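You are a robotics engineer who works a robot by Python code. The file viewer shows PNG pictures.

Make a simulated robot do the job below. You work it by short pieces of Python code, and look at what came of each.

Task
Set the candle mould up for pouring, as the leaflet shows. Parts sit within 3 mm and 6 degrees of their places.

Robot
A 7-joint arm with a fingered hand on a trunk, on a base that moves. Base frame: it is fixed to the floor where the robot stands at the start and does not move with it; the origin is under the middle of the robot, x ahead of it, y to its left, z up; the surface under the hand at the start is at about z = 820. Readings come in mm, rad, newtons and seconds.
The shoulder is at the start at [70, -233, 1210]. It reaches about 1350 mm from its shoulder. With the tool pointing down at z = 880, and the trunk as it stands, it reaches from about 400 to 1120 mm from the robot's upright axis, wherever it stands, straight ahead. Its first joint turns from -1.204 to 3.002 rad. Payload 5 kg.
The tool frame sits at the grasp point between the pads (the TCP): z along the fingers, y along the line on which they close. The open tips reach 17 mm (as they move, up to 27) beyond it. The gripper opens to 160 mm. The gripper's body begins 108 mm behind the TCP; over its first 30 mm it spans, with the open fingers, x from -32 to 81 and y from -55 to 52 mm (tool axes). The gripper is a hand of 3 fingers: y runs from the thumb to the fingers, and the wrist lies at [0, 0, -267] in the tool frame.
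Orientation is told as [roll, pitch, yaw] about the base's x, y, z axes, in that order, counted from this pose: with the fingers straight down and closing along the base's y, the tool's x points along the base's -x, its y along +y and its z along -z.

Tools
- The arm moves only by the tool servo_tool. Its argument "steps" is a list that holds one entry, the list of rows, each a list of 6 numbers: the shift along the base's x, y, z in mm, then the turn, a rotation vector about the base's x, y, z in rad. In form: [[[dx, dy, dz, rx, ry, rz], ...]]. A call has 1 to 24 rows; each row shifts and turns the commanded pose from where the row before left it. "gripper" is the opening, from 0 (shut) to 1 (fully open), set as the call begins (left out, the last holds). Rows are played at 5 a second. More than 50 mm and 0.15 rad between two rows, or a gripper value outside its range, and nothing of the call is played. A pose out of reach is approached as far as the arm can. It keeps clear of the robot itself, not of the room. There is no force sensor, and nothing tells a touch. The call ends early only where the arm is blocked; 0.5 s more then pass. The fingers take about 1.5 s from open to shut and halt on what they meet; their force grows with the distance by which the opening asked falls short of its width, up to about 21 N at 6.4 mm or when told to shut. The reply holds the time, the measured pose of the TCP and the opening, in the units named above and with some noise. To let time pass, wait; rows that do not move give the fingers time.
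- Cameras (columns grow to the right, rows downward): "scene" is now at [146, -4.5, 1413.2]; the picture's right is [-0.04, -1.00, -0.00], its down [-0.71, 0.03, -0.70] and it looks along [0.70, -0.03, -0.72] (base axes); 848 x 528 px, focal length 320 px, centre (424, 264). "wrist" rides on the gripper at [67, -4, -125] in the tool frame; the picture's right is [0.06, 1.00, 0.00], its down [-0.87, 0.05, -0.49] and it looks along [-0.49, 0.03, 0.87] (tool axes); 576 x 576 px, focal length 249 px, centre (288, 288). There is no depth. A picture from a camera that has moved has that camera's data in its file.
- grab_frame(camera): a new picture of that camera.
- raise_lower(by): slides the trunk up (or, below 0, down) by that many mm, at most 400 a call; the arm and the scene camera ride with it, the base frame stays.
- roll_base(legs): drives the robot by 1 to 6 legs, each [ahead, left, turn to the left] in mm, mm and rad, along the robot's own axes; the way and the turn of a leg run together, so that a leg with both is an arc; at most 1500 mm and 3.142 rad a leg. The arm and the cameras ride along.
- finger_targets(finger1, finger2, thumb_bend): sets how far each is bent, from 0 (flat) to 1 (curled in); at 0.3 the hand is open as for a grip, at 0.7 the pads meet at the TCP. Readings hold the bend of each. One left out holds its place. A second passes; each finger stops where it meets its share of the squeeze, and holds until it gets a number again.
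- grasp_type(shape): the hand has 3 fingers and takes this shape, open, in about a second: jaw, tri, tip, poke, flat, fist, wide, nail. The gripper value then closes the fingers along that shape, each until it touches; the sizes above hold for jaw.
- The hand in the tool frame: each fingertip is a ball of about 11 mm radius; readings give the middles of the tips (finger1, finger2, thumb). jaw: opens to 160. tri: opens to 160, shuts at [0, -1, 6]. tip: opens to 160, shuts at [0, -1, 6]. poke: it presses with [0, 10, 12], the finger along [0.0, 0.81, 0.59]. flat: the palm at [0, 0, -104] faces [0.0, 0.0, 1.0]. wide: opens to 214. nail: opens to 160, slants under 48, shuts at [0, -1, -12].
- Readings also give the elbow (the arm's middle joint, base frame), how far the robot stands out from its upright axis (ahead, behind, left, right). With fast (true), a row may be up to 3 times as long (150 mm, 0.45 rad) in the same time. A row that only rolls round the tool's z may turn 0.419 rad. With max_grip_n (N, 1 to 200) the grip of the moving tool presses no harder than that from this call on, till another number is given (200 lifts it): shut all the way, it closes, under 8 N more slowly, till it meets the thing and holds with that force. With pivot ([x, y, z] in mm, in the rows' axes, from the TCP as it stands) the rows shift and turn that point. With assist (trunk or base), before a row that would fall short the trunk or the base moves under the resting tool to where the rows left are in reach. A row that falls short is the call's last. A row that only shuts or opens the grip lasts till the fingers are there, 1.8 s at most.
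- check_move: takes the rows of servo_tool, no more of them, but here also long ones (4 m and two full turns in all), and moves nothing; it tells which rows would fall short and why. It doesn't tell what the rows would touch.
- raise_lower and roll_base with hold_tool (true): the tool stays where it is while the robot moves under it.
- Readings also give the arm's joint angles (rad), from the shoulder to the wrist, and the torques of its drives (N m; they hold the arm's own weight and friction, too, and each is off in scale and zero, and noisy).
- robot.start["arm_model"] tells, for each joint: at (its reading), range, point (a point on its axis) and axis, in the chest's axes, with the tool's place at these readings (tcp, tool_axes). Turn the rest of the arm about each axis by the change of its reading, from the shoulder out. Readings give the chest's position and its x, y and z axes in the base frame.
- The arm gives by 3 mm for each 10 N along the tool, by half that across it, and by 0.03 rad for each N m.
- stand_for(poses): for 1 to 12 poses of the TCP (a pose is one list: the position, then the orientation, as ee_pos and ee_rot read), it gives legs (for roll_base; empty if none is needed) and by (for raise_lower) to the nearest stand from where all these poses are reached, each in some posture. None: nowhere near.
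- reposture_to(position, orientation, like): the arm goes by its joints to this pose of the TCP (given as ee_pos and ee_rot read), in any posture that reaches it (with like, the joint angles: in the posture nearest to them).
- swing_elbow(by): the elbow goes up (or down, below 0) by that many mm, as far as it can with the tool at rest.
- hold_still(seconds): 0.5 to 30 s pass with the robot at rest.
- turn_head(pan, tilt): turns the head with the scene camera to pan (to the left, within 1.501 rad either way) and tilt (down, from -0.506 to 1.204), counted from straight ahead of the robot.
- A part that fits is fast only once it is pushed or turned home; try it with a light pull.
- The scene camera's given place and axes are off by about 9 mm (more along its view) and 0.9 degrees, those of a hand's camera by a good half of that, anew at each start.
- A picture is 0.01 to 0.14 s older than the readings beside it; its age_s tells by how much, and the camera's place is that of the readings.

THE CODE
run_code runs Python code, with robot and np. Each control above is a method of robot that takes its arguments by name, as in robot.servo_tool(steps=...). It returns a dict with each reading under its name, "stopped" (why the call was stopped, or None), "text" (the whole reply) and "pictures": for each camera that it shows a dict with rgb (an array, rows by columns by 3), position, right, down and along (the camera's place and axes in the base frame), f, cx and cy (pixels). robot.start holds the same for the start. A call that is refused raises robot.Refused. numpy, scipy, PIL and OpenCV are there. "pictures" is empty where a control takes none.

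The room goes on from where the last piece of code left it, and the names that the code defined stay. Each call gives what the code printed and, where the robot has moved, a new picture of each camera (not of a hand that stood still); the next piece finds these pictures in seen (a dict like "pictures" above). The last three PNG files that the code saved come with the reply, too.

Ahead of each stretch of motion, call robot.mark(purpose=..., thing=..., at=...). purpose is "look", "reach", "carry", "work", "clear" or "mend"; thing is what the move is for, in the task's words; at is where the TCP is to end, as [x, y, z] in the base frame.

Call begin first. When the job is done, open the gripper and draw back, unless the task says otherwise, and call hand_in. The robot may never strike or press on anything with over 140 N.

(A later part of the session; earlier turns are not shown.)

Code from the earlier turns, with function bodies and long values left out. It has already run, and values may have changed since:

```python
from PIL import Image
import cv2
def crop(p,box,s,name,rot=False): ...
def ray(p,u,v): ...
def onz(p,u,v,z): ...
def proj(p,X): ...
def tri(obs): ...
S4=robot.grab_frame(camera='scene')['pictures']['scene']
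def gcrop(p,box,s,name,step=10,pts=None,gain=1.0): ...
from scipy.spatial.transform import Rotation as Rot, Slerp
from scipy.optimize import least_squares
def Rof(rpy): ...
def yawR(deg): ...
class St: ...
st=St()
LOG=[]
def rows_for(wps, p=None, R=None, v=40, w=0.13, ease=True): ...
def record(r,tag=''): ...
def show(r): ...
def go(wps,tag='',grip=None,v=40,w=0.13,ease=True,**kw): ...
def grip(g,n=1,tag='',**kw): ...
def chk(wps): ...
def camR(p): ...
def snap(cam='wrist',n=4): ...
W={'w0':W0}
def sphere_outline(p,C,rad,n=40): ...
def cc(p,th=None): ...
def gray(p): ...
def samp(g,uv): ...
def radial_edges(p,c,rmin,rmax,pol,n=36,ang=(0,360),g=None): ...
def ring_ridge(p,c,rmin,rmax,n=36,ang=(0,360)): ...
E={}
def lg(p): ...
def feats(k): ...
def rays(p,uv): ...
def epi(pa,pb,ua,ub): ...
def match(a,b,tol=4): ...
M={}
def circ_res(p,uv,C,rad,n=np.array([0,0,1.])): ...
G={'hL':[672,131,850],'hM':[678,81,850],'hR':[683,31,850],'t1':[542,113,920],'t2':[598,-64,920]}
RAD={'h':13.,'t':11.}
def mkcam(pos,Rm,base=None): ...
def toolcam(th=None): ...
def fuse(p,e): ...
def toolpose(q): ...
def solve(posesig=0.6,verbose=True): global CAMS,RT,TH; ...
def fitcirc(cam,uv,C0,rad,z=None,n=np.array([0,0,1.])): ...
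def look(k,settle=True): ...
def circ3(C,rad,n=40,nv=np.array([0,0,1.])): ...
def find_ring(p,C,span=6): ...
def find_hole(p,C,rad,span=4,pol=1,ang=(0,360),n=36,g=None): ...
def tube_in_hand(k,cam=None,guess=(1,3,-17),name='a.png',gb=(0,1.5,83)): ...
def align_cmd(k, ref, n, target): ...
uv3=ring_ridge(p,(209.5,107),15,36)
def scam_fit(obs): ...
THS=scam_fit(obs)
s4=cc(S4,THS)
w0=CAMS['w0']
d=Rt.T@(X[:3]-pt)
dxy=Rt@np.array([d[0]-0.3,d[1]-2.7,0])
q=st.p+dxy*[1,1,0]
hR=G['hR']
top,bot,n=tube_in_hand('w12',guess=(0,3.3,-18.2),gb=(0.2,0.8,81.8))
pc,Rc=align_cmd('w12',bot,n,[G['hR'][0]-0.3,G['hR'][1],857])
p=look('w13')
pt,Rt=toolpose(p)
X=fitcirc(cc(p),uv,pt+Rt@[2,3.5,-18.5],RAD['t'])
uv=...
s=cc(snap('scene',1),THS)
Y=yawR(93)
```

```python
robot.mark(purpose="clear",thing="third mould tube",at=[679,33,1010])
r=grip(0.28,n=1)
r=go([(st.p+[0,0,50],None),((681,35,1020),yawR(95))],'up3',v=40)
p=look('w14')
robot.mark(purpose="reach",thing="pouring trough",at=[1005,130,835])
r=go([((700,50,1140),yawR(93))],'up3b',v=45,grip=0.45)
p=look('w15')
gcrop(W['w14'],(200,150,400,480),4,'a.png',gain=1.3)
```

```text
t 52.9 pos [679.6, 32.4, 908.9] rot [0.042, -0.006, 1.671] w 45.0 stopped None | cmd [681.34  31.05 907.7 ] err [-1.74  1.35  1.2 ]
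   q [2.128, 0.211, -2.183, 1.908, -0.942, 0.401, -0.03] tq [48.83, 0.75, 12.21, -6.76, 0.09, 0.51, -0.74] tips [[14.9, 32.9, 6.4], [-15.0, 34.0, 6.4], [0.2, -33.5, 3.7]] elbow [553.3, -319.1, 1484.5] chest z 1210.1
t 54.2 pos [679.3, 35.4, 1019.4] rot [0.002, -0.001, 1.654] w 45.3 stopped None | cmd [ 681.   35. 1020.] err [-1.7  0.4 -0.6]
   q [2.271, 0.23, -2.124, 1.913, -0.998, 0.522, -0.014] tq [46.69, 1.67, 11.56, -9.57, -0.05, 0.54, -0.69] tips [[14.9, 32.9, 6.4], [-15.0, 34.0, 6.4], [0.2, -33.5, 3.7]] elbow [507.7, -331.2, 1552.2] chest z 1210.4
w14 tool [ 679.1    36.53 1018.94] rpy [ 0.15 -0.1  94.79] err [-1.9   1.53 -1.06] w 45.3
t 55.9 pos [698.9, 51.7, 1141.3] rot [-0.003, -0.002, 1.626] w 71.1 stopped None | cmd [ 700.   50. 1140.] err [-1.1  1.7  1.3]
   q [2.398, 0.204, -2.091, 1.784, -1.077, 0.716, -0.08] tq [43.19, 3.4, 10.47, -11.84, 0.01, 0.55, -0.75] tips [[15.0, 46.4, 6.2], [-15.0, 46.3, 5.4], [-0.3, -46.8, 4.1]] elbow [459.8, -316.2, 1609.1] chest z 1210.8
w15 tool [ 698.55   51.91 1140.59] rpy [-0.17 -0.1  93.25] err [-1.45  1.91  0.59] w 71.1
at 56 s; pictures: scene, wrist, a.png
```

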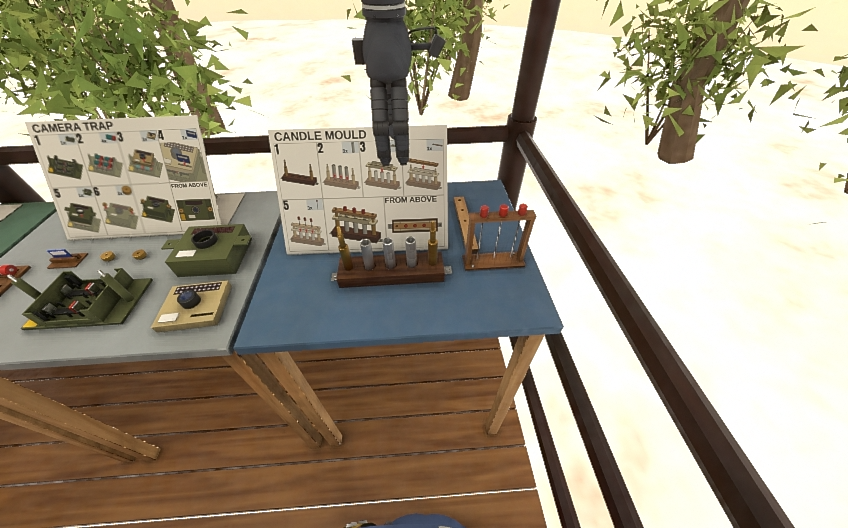

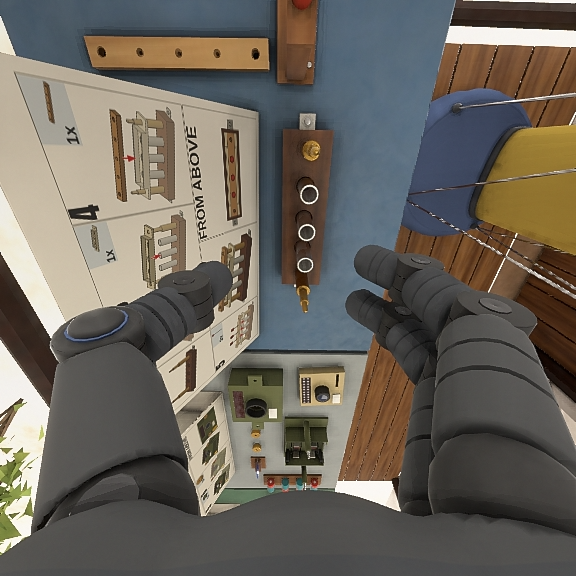

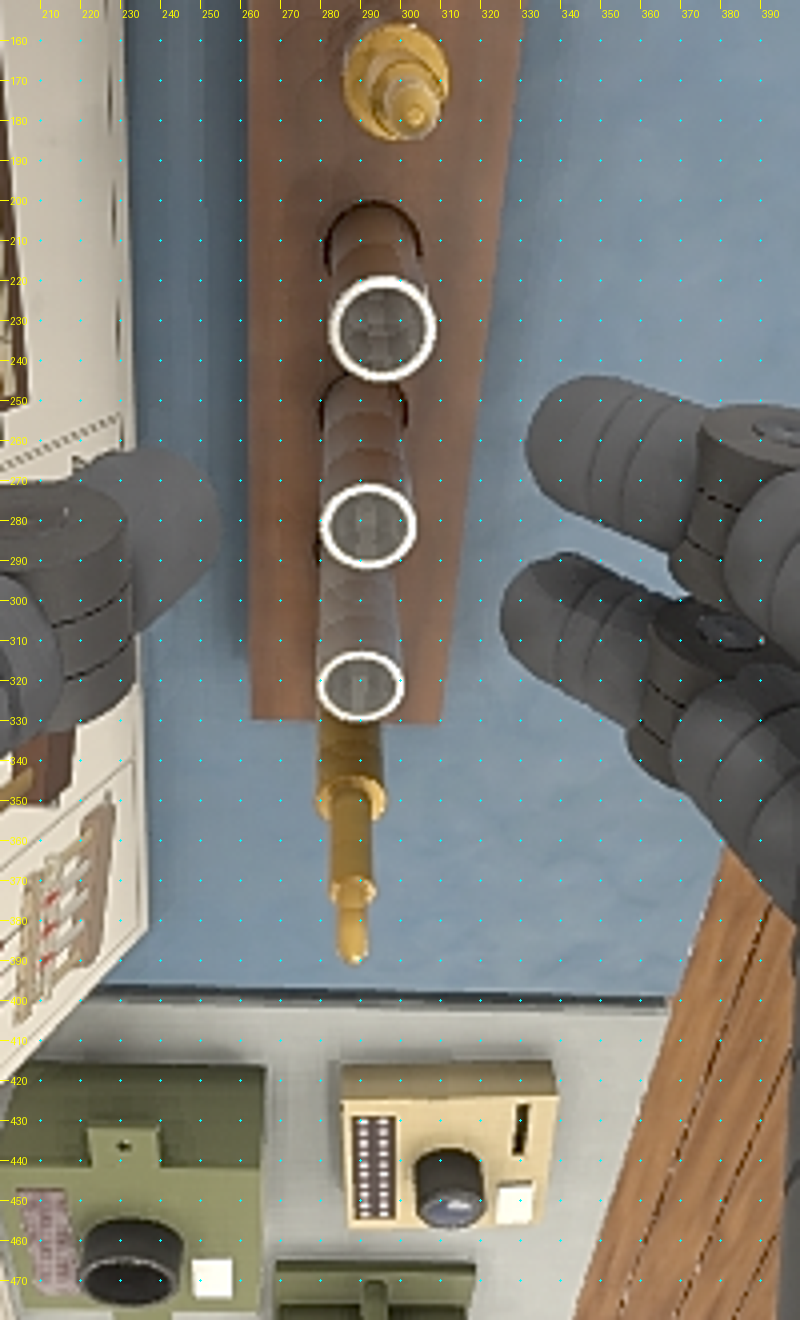

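```python
def rectify(p,O,ex,ey,w,h,s,name,gain=1.0,cam=None):
    cam=cc(p) if cam is None else cam
    xs,ys=np.meshgrid((np.arange(int(w*s))+0.5)/s,(np.arange(int(h*s))+0.5)/s)
    X=np.array(O,float)+xs[...,None]*np.array(ex,float)+ys[...,None]*np.array(ey,float)
    uv=proj(cam,X).astype(np.float32)-0.5
    im=cv2.remap(p['rgb'],uv[...,0],uv[...,1],cv2.INTER_CUBIC)
    if gain!=1: im=(255*(im/255.)**(1/gain)).astype(np.uint8)
    if name: Image.fromarray(im).save(name)
    return im
w15=cc(W['w15'])
BR=np.array([754.6,-57.8,824]);TR,_=tri([(s4,447.5,125.5),(cc(W['w11']),375,516)]);print(TR,_)
TL,_=tri([(s4,268.5,130),(w0,347.5,439)]);print(TL,_)
BL,_=tri([(s4,287.3,254.3),(w0,329,264)]);print(BL,_)
ex=(BR-BL)/np.linalg.norm(BR-BL);ey=(BL-TL);ey-=ex*(ey@ex);H=np.linalg.norm(ey);ey/=H
rectify(W['w15'],TL+ex*200,ex,ey,230,H,4,'a.png')
rectify(W['w7'],TL+ex*90+ey*160,ex,ey,330,H-160,4,'b.png')
rectify(W['w1'],TL+ex*90,ex,ey,330,H,3,'c.png')
```

```text
[ 901.48  -41.17 1026.97] [array([-4.4, 23.6]), array([ 0.6, 84.4])]
[ 881.53  367.06 1085.78] [array([ 0.2, -0.5]), array([ 0.3, -0.9])]
[735.98 362.46 821.42] [array([ 0.1, -0.1]), array([ 0.1, -0.1])]
at 56 s; pictures: a.png, b.png, c.png
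```

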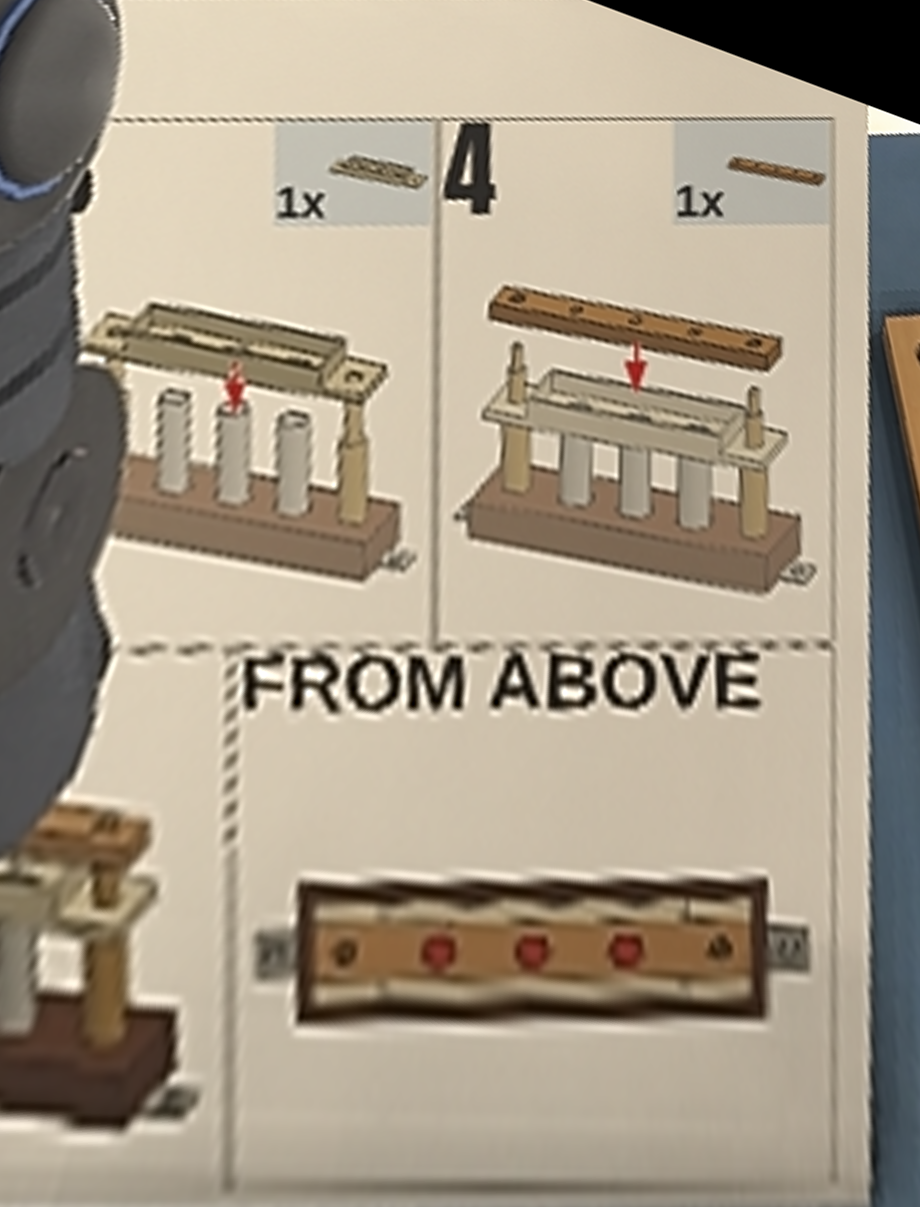

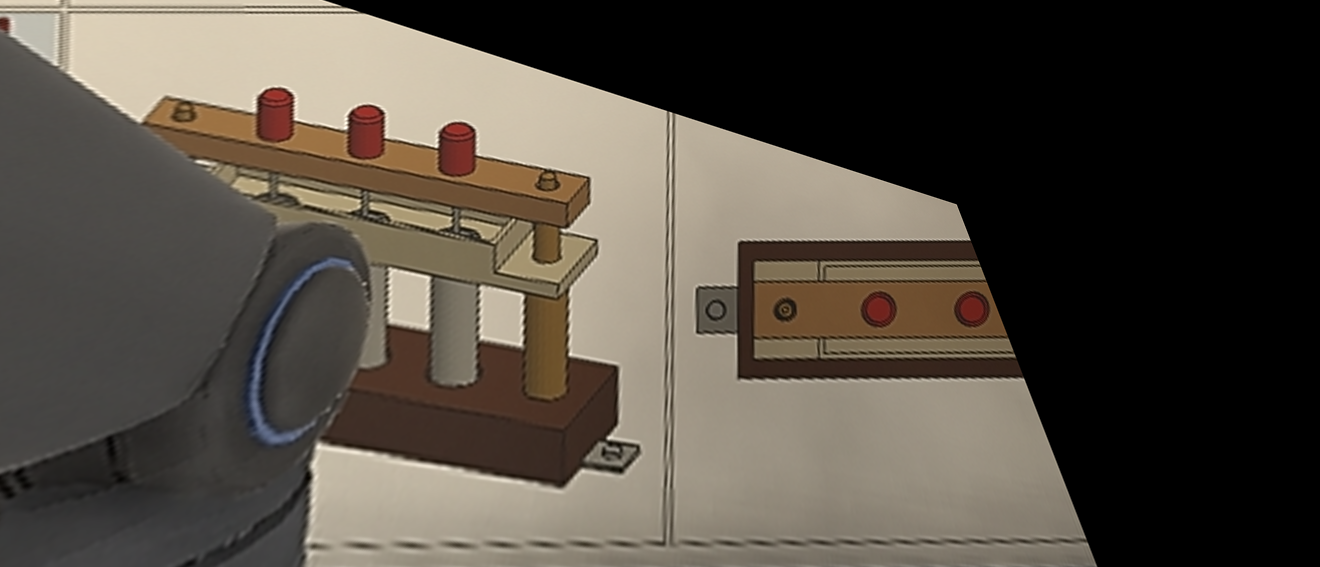

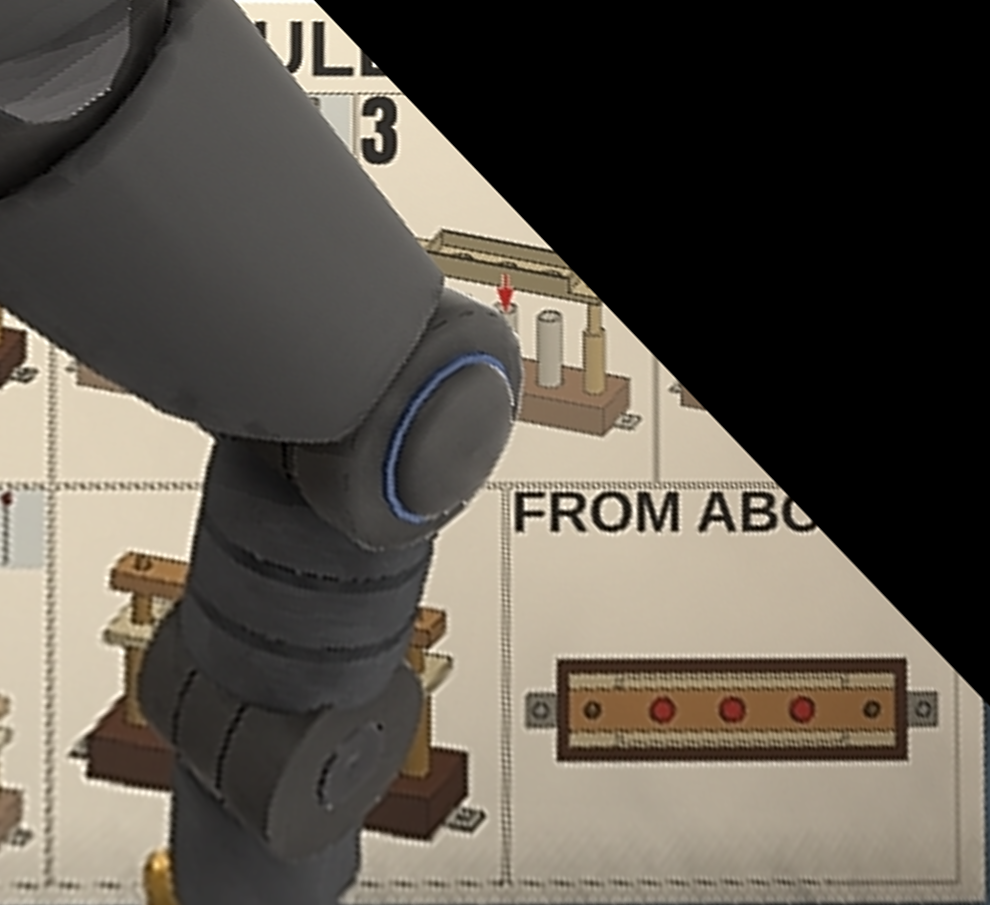

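```python
for k in('w14','w15'):
    for h,nm in zip(('hL','hM','hR'),('tL','tM','tR')):
        G.setdefault(nm,np.r_[G[h][:2],929.]);E[k,nm]=find_ring(W[k],G[nm],span=4)
for k in('w10','w13'):
    E[k,'tL']=find_ring(W[k],G['tL'],span=4)
E['w13','tM']=find_ring(W['w13'],G['tM'],span=4)
E['w10','hR']=find_hole(W['w10'],G['hR'],RAD['h'],span=3)
E['w8','t3']=uv3
for a,b in [('w14','w15'),('w15','w1'),('w15','w0'),('w12','w14'),('w11','w0'),('w8','w15')]:
    A,B=match(a,b,tol=1.5)
    # drop matches on the hand
    ok=np.array([0<(lambda X:X[2])(tri([(cc(W[a]),*u),(cc(W[b]),*v)])[0])+100<1190 for u,v in zip(A,B)],bool)
    print(a,b,ok.sum())
    if ok.sum()>5: M[a,b]=(A[ok],B[ok])
solve()
```

```text
w14 w15 169
w15 w1 17
w15 w0 4
w12 w14 137
w11 w0 1
w8 w15 30
TH rot(deg) [-0.14  0.    0.97] t [-2.84 -1.9  -4.62] sd [0.07 0.08 0.1 ] [0.45 0.6  1.3 ] RT [10.37 11.85]
{'hL': array([665.91, 131.67, 850.1 ]), 'hM': array([670.44,  81.9 , 849.58]), 'hR': array([674.16,  31.99, 850.23]), 't1': array([535.63, 112.51, 922.52]), 't2': array([588.86, -61.66, 922.18]), 't3': array([ 644.85, -142.71,  923.21]), 'tL': array([665.5 , 131.61, 928.09]), 'tM': array([670.2 ,  82.1 , 928.14]), 'tR': array([674.05,  31.88, 928.4 ])} {'h': 12.36, 't': 10.81}
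{('w0', 'hL'): 0.19, ('w0', 'hM'): 0.07, ('w0', 'hR'): 0.1, ('w1', 'hL'): 0.11, ('w1', 'hM'): 0.07, ('w1', 'hR'): 0.1, ('w2b', 'hL'): 0.11, ('w2b', 'hM'): 0.08, ('w2b', 'hR'): 0.08, ('w0', 't1'): 0.04, ('w0', 't2'): 0.04, ('w1', 't1'): 0.04, ('w2b', 't1'): 0.06, ('w3', 't1'): 0.1, ('w3', 'hL'): 0.08, ('w3', 'hM'): 0.06, ('w3', 'hR'): 0.08, ('w5', 'hM'): 0.23, ('w5', 'hR'): 0.08, ('w8', 't2'): 0.05, ('w9', 'hR'): 0.13, ('w11', 't3'): 0.07, ('w14', 'tL'): 0.04, ('w14', 'tM'): 0.03, ('w14', 'tR'): 0.04, ('w15', 'tL'): 0.03, ('w15', 'tM'): 0.03, ('w15', 'tR'): 0.04, ('w10', 'tL'): 0.05, ('w13', 'tL'): 0.06, ('w13', 'tM'): 0.04, ('w10', 'hR'): 0.14, ('w8', 't3'): 0.03, ('w0', 'w1'): 0.12, ('w1', 'w2b'): 0.17, ('w0', 'w2b'): 0.28, ('w2b', 'w3'): 0.2, ('w1', 'w3'): 0.13, ('w1', 'w5'): 0.11, ('w0', 'w5'): 0.13, ('w14', 'w15'): 0.14, ('w15', 'w1'): 0.17, ('w12', 'w14'): 0.13, ('w8', 'w15'): 0.04, ('tip', 0): 0.02, ('tip', 1): 0.04, ('tip', 2): 0.04}
{'w0': [0.4, -0.2, 0.1, -0.2, -0.6, 0.1], 'w1': [-0.4, -0.1, 0.4, 0.2, 0.6, 0.1], 'w10': [0.1, -0.1, -0.0, -0.1, -0.3, 0.1], 'w11': [-0.1, 0.0, 0.0, 0.1, 0.2, -0.0], 'w12': [0.6, -0.2, 0.2, -0.4, 0.3, 0.2], 'w13': [-0.1, 0.1, -0.0, 0.2, 0.4, -0.1], 'w14': [0.1, 0.5, -0.0, -0.4, 0.6, -0.1], 'w15': [-0.7, -0.5, -0.2, 0.0, -0.6, -0.1], 'w2b': [-0.1, -0.1, 0.2, 0.1, -0.2, -0.2], 'w3': [0.1, 0.0, -0.1, 0.3, -0.1, 0.3], 'w5': [-0.0, 0.2, -0.5, -0.4, -0.1, -0.3], 'w8': [0.1, 0.2, 0.2, 0.4, -0.2, -0.1], 'w9': [0.1, 0.1, 0.0, 0.2, -0.2, -0.2]}
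at 56 s; pictures: none, as the robot has not moved
```

```python
ax=(G['hL']-G['hR'])*[1,1,0];print(np.linalg.norm(ax));ax/=np.linalg.norm(ax);MC=(G['hL']+G['hM']+G['hR'])/3;print(MC,np.degrees(np.arctan2(ax[1],ax[0])))
PL=MC+100*ax;PR=MC-100*ax
def cam_(k): return CAMS[k] if k in CAMS else cc(W[k])
def post_pts(k,Pp,prof): return np.concatenate([proj(cam_(k),circ3([Pp[0],Pp[1],z],r_,n=30)) for r_,z in prof])
prof=[(11,853),(11,922),(6.5,922),(6.5,957),(4,957),(4,975),(1.5,980)]
def tile(items,name,s=5,gain=1.2):
    ims=[]
    for k,box,pts in items:
        gcrop(W[k] if isinstance(k,str) else k,box,s,'_t.bmp',pts=pts,gain=gain);ims.append(Image.open('_t.bmp').copy())
    im=Image.new('RGB',(sum(i.width for i in ims),max(i.height for i in ims)));x=0
    for i in ims: im.paste(i,(x,0));x+=i.width
    im.save(name)
tile([('w7',(260,300,325,460),post_pts('w7',PL,prof)),('w13',(275,150,365,265),post_pts('w13',PR,prof)),('w9',(270,15,345,130),post_pts('w9',PR,prof))],'a.png',s=6)
tile([('w1',(0,95,125,150),post_pts('w1',PR,prof))],'b.png',s=9)
tile([('w4',(0,290,150,470),post_pts('w4',PL,prof))],'c.png',s=6)
```

```text
100.01528890410917
[670.17  81.85 849.97] 94.73486245232098
at 56 s; pictures: a.png, b.png, c.png
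```

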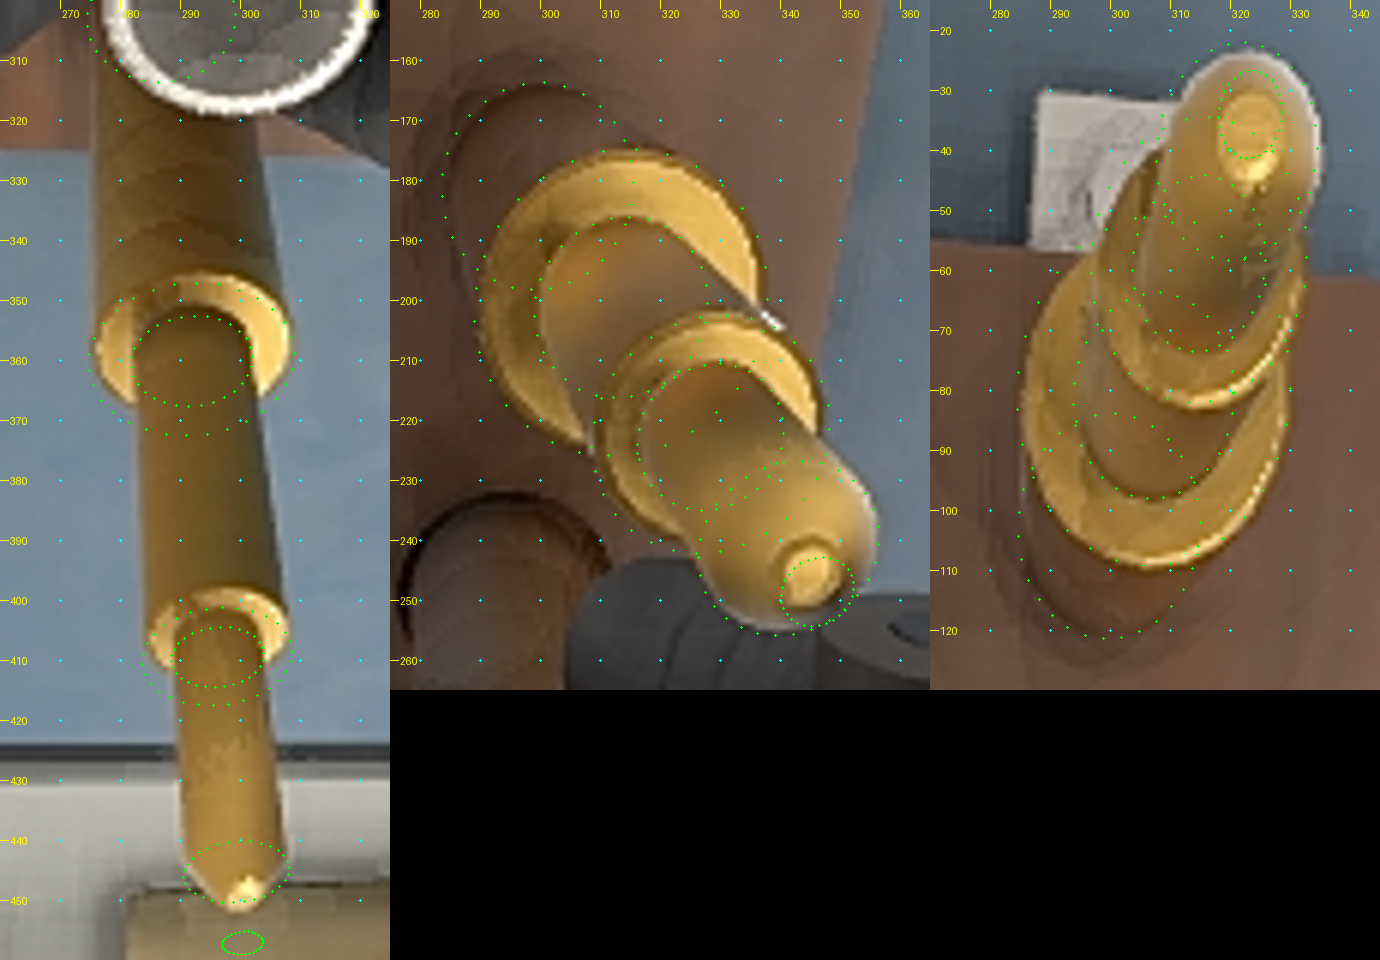

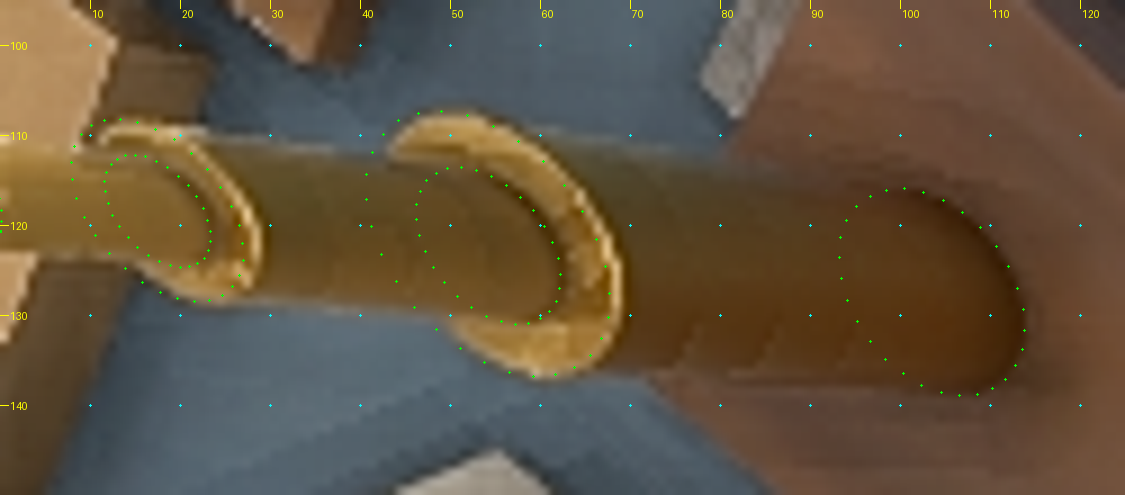

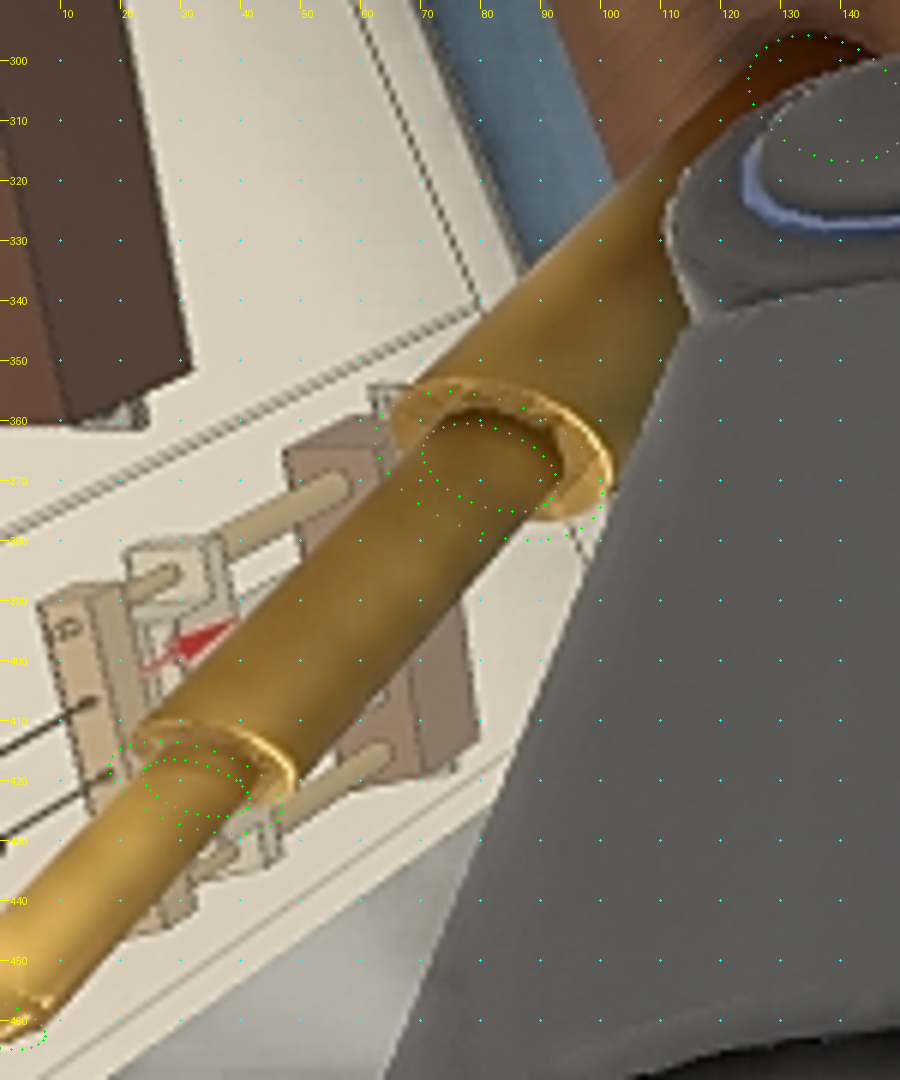

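```python
robot.mark(purpose="reach",thing="pouring trough",at=[1005,130,835])
pb=np.array(LOG[-1]['r']['ee_pos']);Rb=LOG[-1]['R']
r=robot.roll_base(legs=[[150,75,0]]);print(r['text'])
Q=Rof(r['ee_rot'])@Rb.T
st.p=np.array(r['ee_pos'])+(st.p-pb);st.R=Rot.from_rotvec([0,0,r['robot x, y, heading'][2]]).as_matrix()@st.R
record(r,'roll')
p=look('w16')
Y=yawR(93)
chk([((1005,130,1140),Y),((1005,130,1000),Y),((1005,130,835),Y)])
```

```text
time: 58.1
ee_pos: [849.3, 126.2, 1142.7]
ee_rot: [-0.005, -0.003, 1.628]
width: 71.4
shape: jaw
bend: [0.52, 0.52, 0.52]
fingertips: [[15.0, 46.4, 6.2], [-15.0, 46.3, 5.4], [-0.3, -46.8, 4.1]]
joint angles: [2.4, 0.208, -2.089, 1.789, -1.079, 0.714, -0.079]
joint torques: [42.4, 2.47, 10.09, -12.22, 0.12, 0.47, -0.66]
elbow: [610.8, -238.3, 1604.5]
trunk travel left (down, up): [-600.0, 340.0]
robot x, y, heading: [150.4, 73.4, 0.003]
stands out: [787.0, 280.0, 280.0, 405.0]
chest position: [155.5, 74.0, 1208.5]
chest axes: [[1.0, 0.0013, -0.0032], [-0.0013, 1.0, 0.0026], [0.0032, -0.0026, 1.0]]
head pan, tilt: [0.002, 0.801]
w16 tool [ 850.5   127.81 1142.14] rpy [-0.2  -0.14 93.35] err [-0.3   3.01  0.84] w 71.4
every row is in reach
fingertips at the last pose, as now bent (base frame): [[959.0, 116.0, 829.0], [957.0, 146.0, 829.0], [1051.0, 136.0, 832.0]]
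at 59 s; pictures: scene, wrist
```

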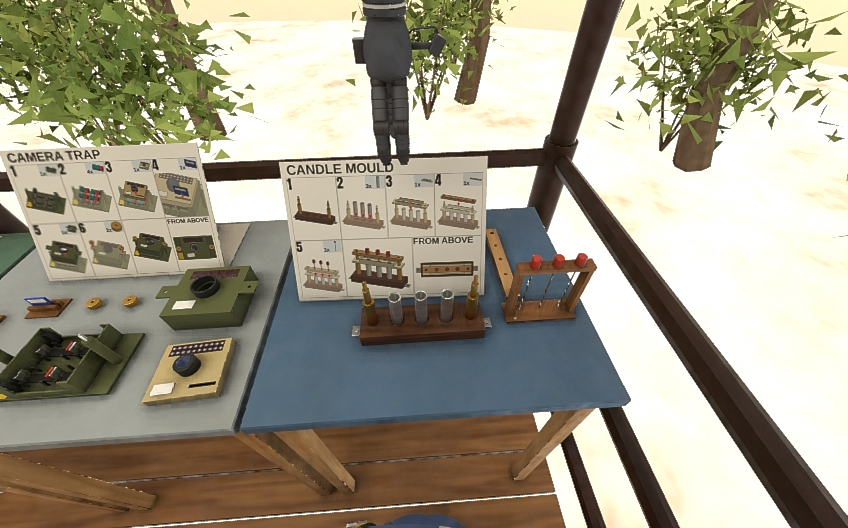

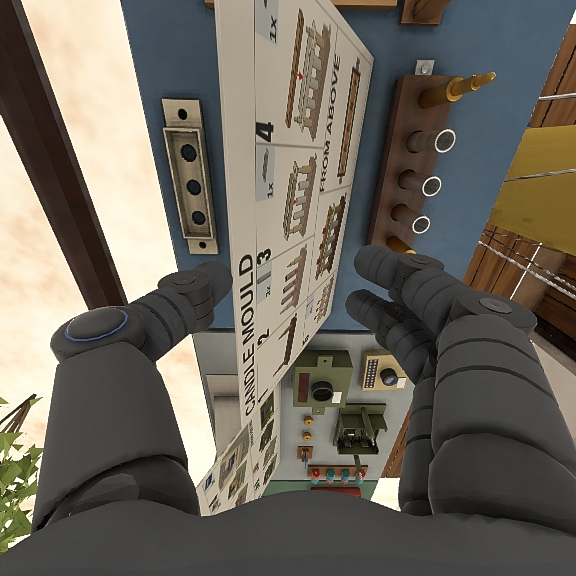

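```python
c=cc(p)
for nm in('tL','tM','tR'):
    uv=find_ring(p,G[nm],span=5);print(nm,fitcirc(c,uv,G[nm],RAD['t'],z=G[nm][2])-np.r_[G[nm],0])
for q in [(162.5,98),(200.5,100),(190,253),(218,254)]: print(q,onz(c,*q,829.5))
print('holes',onz(c,183,114.5,829.5),onz(c,203,245,829.5))
s5=cc(seen['scene'],THS)
# rail: intersect planes
def plane(cam,a,b):
    n=np.cross(ray(cam,*a),ray(cam,*b));n/=np.linalg.norm(n);return n,n@cam['position']
n1,d1=plane(c,(0,60),(100,300));n2,d2=plane(s5,(220,169),(520,159))
print('rail',np.linalg.solve([n1,n2,[0,1,0]],[d1,d2,130]))
print('table far',onz(c,128,40,822),onz(c,195,328,822))
print('leaf top',onz(c,217,20,1086),onz(c,230,230,1086))
gcrop(p,(140,85,250,270),6,'a.png',gain=1.2)
```

```text
tL [ 0.08  0.12  0.   10.84]
tM [ 0.13  0.09  0.   10.84]
tR [ 0.36  0.05  0.   10.84]
(162.5, 98) [1041.56   16.23  829.5 ]
(200.5, 100) [988.28  12.86 829.5 ]
(190, 253) [1023.63  249.54  829.5 ]
(218, 254) [971.38 246.15 829.5 ]
holes [1014.71   32.74  829.5 ] [998.36 231.06 829.5 ]
rail [1141.04  130.    942.2 ]
table far [1080.99  -42.25  822.  ] [1031.23  436.08  822.  ]
leaf top [ 903.11    3.16 1086.  ] [ 897.41  115.5  1086.  ]
at 59 s; pictures: a.png
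```

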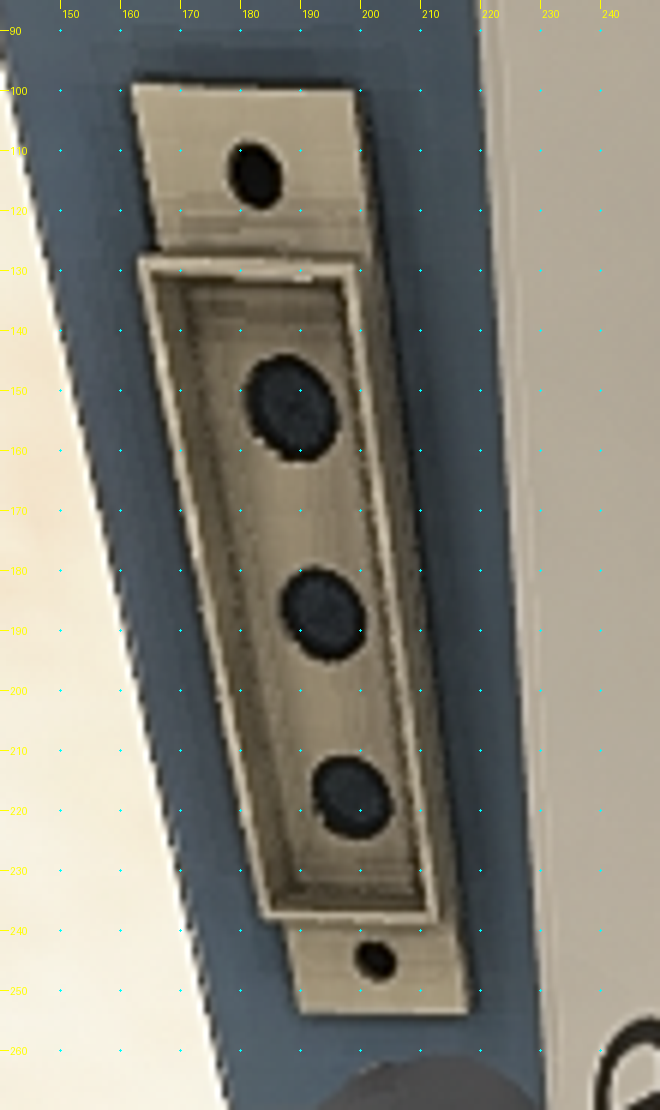

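```python
Y=yawR(94.9)
r=go([((985,129,1138),Y),((1007,130,1110),Y),((1007,130,1060),Y)],'in4',v=42)
p=look('w17')
```

```text
t 60.4 pos [1005.7, 133.7, 1058.6] rot [-0.002, -0.005, 1.655] w 71.4 stopped None | cmd [1007.  130. 1060.] err [-1.3  3.7 -1.4]
   q [2.231, 0.063, -2.264, 1.426, -1.023, 0.735, -0.316] tq [53.51, 5.83, 9.81, -12.25, 0.2, 0.36, -0.69] tips [[15.0, 46.4, 6.2], [-15.0, 46.3, 5.4], [1.0, -47.8, 3.3]] elbow [681.5, -163.0, 1534.7] chest z 1211.1
w17 tool [1006.07  134.58 1059.7 ] rpy [-0.13 -0.31 94.79] err [-0.93  4.58 -0.3 ] w 71.4
at 61 s; pictures: scene, wrist
```

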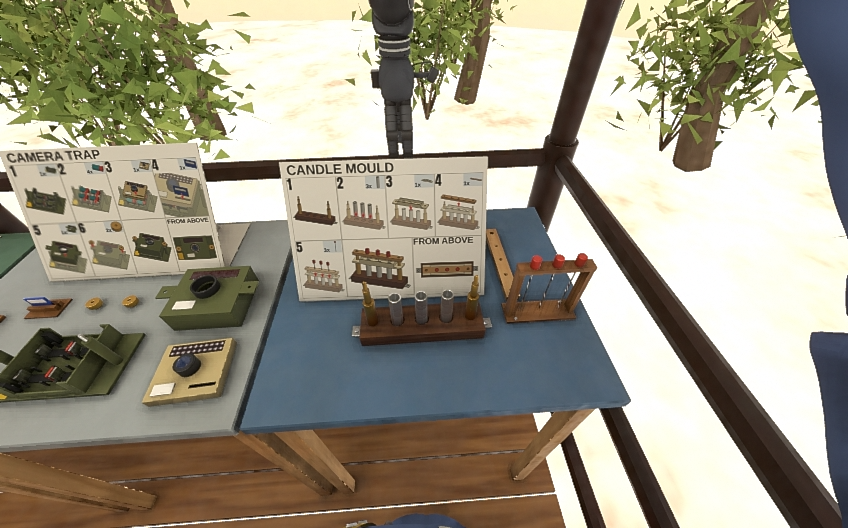

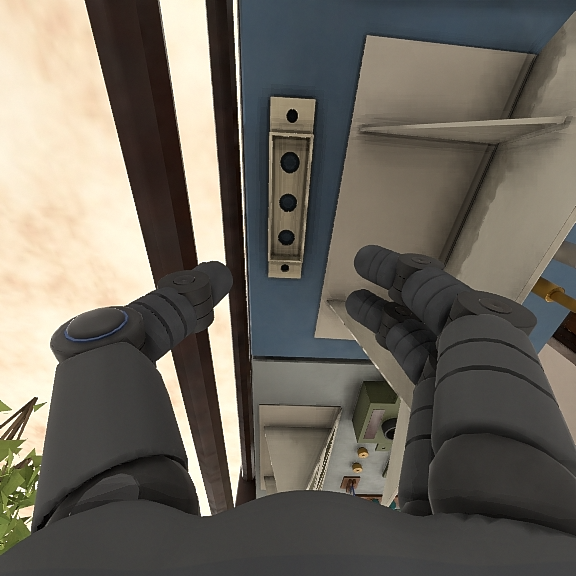

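```python
c17=cc(W['w17']);c16=cc(W['w16'])
gcrop(W['w17'],(70,0,370,300),3,'a.png',step=20,gain=1.8)
gcrop(W['w16'],(0,0,150,320),3,'b.png',step=20,gain=1.8)
print('gusset1',onz(c17,360,129,824),'gusset2',onz(c17,328,302,824),'plate',onz(c17,365,36,824),onz(c17,315,338,824))
for nm,(a,b) in dict(inner=(((20,0),(125,305)),((159,0),(197,265))),outer=(((0,117),(88,303)),((88,0),(155,290)))).items():
    n1,d1=plane(c16,*a);n2,d2=plane(c17,*b);print(nm,np.linalg.solve([n1,n2,[0,1,0]],[d1,d2,130]))
gcrop(W['w17'],(255,85,330,290),5,'c.png',gain=1.2)
```

```text
gusset1 [930.35  34.48 824.  ] gusset2 [916.32 288.91 824.  ] plate [947.87 -47.55 824.  ] [923.81 372.17 824.  ]
inner [1105.13  130.    938.82]
outer [1137.46  130.    971.44]
at 61 s; pictures: a.png, b.png, c.png
```

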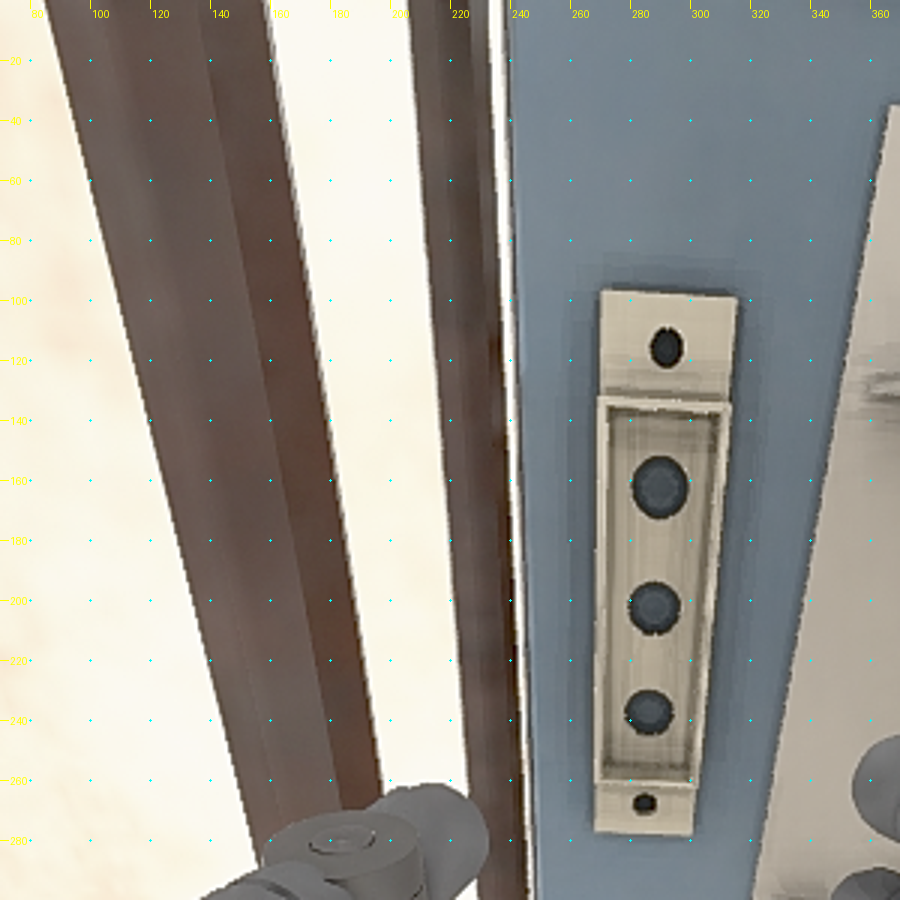

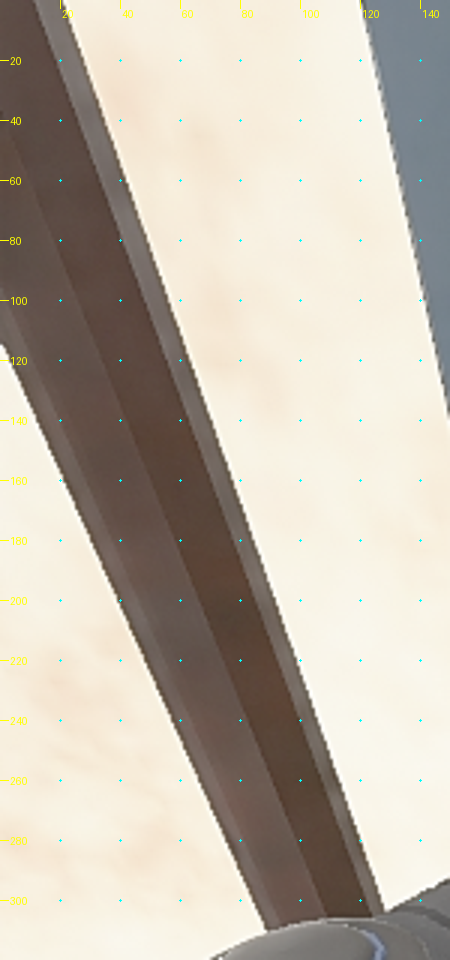

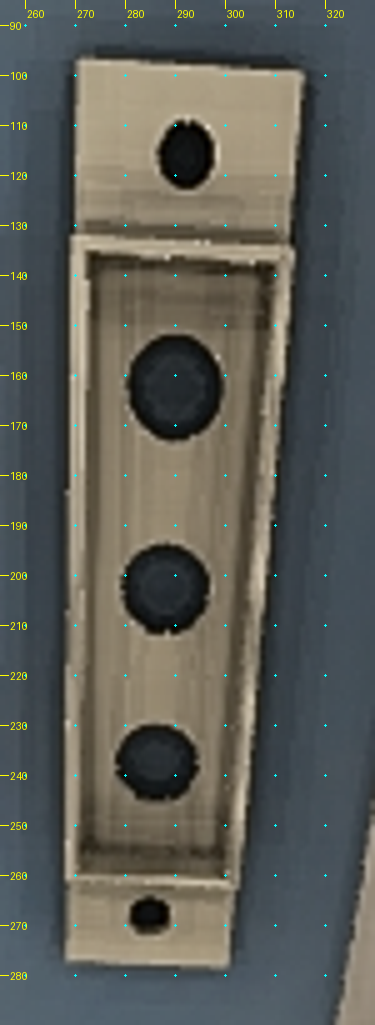

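```python
tc=toolcam()
def onx(q,x):
    d=ray(tc,*q);return tc['position']+d*(x-tc['position'][0])/d[0]
for x in (12,16,20): print('thumb',x,onx((96,323),x),onx((51,343),x),onx((183,281),x))
for x in (27,31,35): print('finger',x,onx((495,305),x),onx((536,320),x),onx((418,261),x))
# trough model
def circ_edges(p,c,a,b,pol=1,ang=(0,360)): return radial_edges(p,c,a,b,pol,g=lg(p),ang=ang)
TE={}
for k,cs in dict(w16=[(182.5,114),(188.7,153),(193.7,187.5),(198.6,217.8),(202.7,245)],w17=[(292.2,115.7),(289.8,162.3),(288,202.5),(286.3,237.3),(284.8,267.8)]).items():
    for i,c_ in enumerate(cs): TE[k,i]=radial_edges(W[k],c_,2 if i in(0,4) else 4.5,9 if i in(0,4) else 13,1)
def ftr(x):
    a=np.array([np.cos(x[3]),np.sin(x[3]),0]);return np.concatenate([circ_res(cc(W[k]),uv,x[:3]+a*(i-2)*50,x[4] if i in(0,4) else x[5]) for (k,i),uv in TE.items()])
s=least_squares(ftr,[1006,132,829,1.65,7,12],loss='soft_l1',f_scale=0.3);print(s.x,np.degrees(s.x[3]),np.median(np.abs(s.fun)));TRO=s.x
print('rim',tri([(c16,163,127.5),(c17,269,132)]),tri([(c16,200,129),(c17,314,134)]),tri([(c16,184,238.5),(c17,268,261.3)]),tri([(c16,213,239),(c17,302.5,262.7)]))
```

```text
thumb 12 [ 12.   -73.57 -54.34] [ 12.   -80.83 -65.33] [ 12.   -54.24 -20.  ]
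thumb 16 [ 16.   -69.05 -59.3 ] [ 16.   -75.82 -69.55] [ 16.   -51.03 -27.29]
thumb 20 [ 20.   -64.53 -64.27] [ 20.   -70.81 -73.78] [ 20.   -47.82 -34.57]
finger 27 [ 27.    67.94 -56.35] [ 27.    75.2  -64.56] [ 27.    58.36 -19.04]
finger 31 [ 31.    61.21 -62.81] [ 31.    67.81 -70.28] [ 31.    52.49 -28.88]
finger 35 [ 35.    54.47 -69.28] [ 35.    60.42 -76.  ] [ 35.    46.61 -38.71]
[1007.01  132.15  829.07    1.65    6.72   12.21] 94.66502577287413 0.1530409330832531
rim (array([1040.07,   52.49,  843.18]), [array([0. , 0.3]), array([ 0. , -0.3])]) (array([987.37,  48.16, 843.11]), [array([-0. , -0.2]), array([-0. ,  0.3])]) (array([1026.36,  216.58,  844.01]), [array([ 0., -0.]), array([-0.,  0.])]) (array([975.01, 211.44, 846.03]), [array([ 0., -0.]), array([-0.,  0.])])
at 61 s; pictures: none, as the robot has not moved
```

```python
r=go([((1004,128.5,1005),None),((998,128,965),None),((998,128,905),None),((1006,128,872),None)],'down4',v=32)
p=look('w18')
def trough_edges(p,x,idx=(0,1,2,3,4),span=3,nv=None):
    a=np.array([np.cos(x[3]),np.sin(x[3]),0]);return {i:find_hole(p,x[:3]+a*(i-2)*50,x[4] if i in(0,4) else x[5],span=span,g=gray(p)) for i in idx}
ed=trough_edges(p,TRO,idx=(1,2,3,4),span=4)
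gcrop(p,(200,0,400,420),3,'a.png',step=20,pts=np.concatenate(list(ed.values())),gain=1.3)
```

```text
t 62.7 pos [1004.4, 130.7, 870.3] rot [-0.002, -0.005, 1.655] w 71.4 stopped None | cmd [1006.  128.  872.] err [-1.6  2.7 -1.7]
   q [1.981, 0.096, -2.231, 1.456, -0.993, 0.466, -0.291] tq [57.86, 2.9, 11.77, -8.61, 0.18, 0.43, -0.61] tips [[15.0, 46.4, 6.2], [-15.0, 46.3, 5.4], [1.0, -47.8, 3.3]] elbow [745.3, -179.8, 1412.0] chest z 1210.0
w18 tool [1004.34  131.66  870.71] rpy [-0.12 -0.28 94.84] err [-1.66  3.66 -1.29] w 71.4
at 63 s; pictures: scene, wrist, a.png
```

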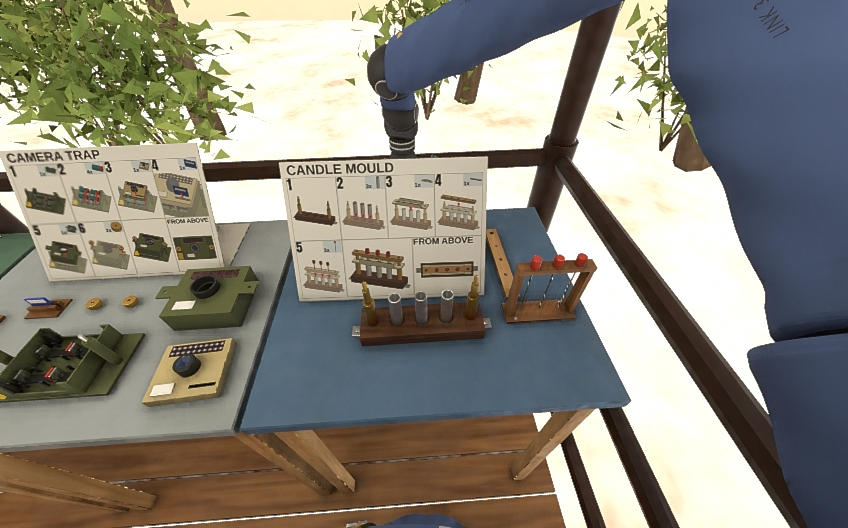

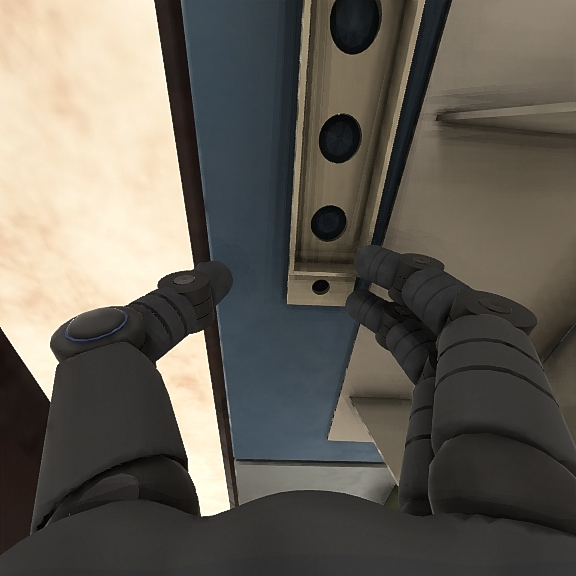

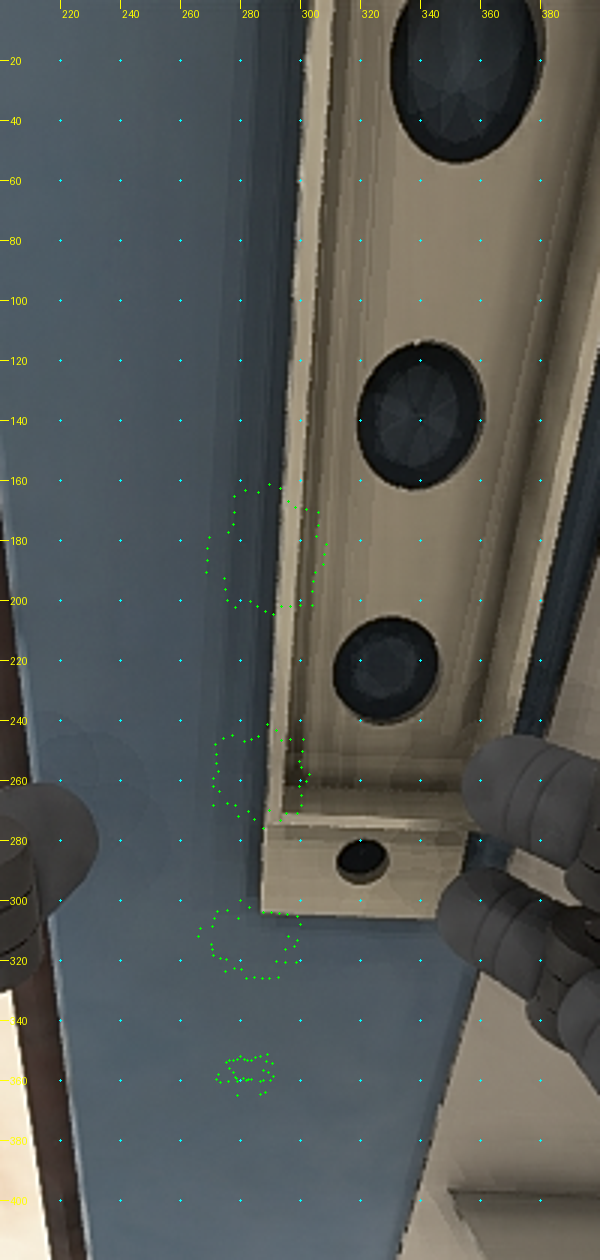

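```python
c=cc(W['w18'])
print(W['w18']['position'],W['w18']['along'],seen['wrist']['position'],seen['wrist']['along'],W['w18']['age_s'])
print('gusset1',onz(c,437,117,824),'gusset2',onz(c,350,397,824),'plate',onz(c,328,441,824))
print('table edge',onz(c,183,0,822),onz(c,232,460,822),' before',onz(c17,239,0,822),onz(c17,252,357,822))
print('holes',[onz(c,*q,829) for q in [(355,20),(340,138),(328,222),(320,287)]])
print(LOG[-1]['r'])
gcrop(W['w18'],(0,0,576,576),2,'a.png',step=50,gain=1.8)
```

```text
[1013.35   64.04  995.19] [-0.07  0.49 -0.87] [1013.1   64.5  996. ] [-0.07  0.49 -0.87] 0.032
gusset1 [931.68  34.95 824.  ] gusset2 [918.35 285.52 824.  ] plate [924.19 371.44 824.  ]
table edge [1074.67    5.92  822.  ] [1042.31  435.23  822.  ]  before [1082.08  -57.19  822.  ] [1039.89  438.66  822.  ]
holes [array([990.31,   3.86, 829.  ]), array([986.06,  52.78, 829.  ]), array([982.71, 101.78, 829.  ]), array([978.22, 152.55, 829.  ])]
{'stopped': None, 'time': 63.2, 'ee_pos': [1004.6, 131.2, 869.9], 'ee_rot': [-0.002, -0.005, 1.655], 'width': 71.4, 'shape': 'jaw', 'bend': [0.52, 0.52, 0.52], 'fingertips': [[15.0, 46.4, 6.2], [-15.0, 46.3, 5.4], [1.0, -47.8, 3.3]], 'joint angles': [1.981, 0.096, -2.231, 1.454, -0.991, 0.466, -0.29], 'joint torques': [57.51, 2.18, 12.21, -8.75, -0.01, 0.49, -0.5], 'elbow': [745.1, -181.6, 1414.7], 'trunk travel left (down, up)': [-600.0, 340.0], 'robot x, y, heading': [150.0, 73.2, 0.003], 'stands out': [945.0, 280.0, 280.0, 352.0], 'chest position': [158.0, 73.7, 1210.0], 'chest axes': [[1.0, 0.0012, -0.0054], [-0.0012, 1.0, 0.0018], [0.0054, -0.0018, 1.0]], 'head pan, tilt': [0.002, 0.801]}
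at 63 s; pictures: a.png
```

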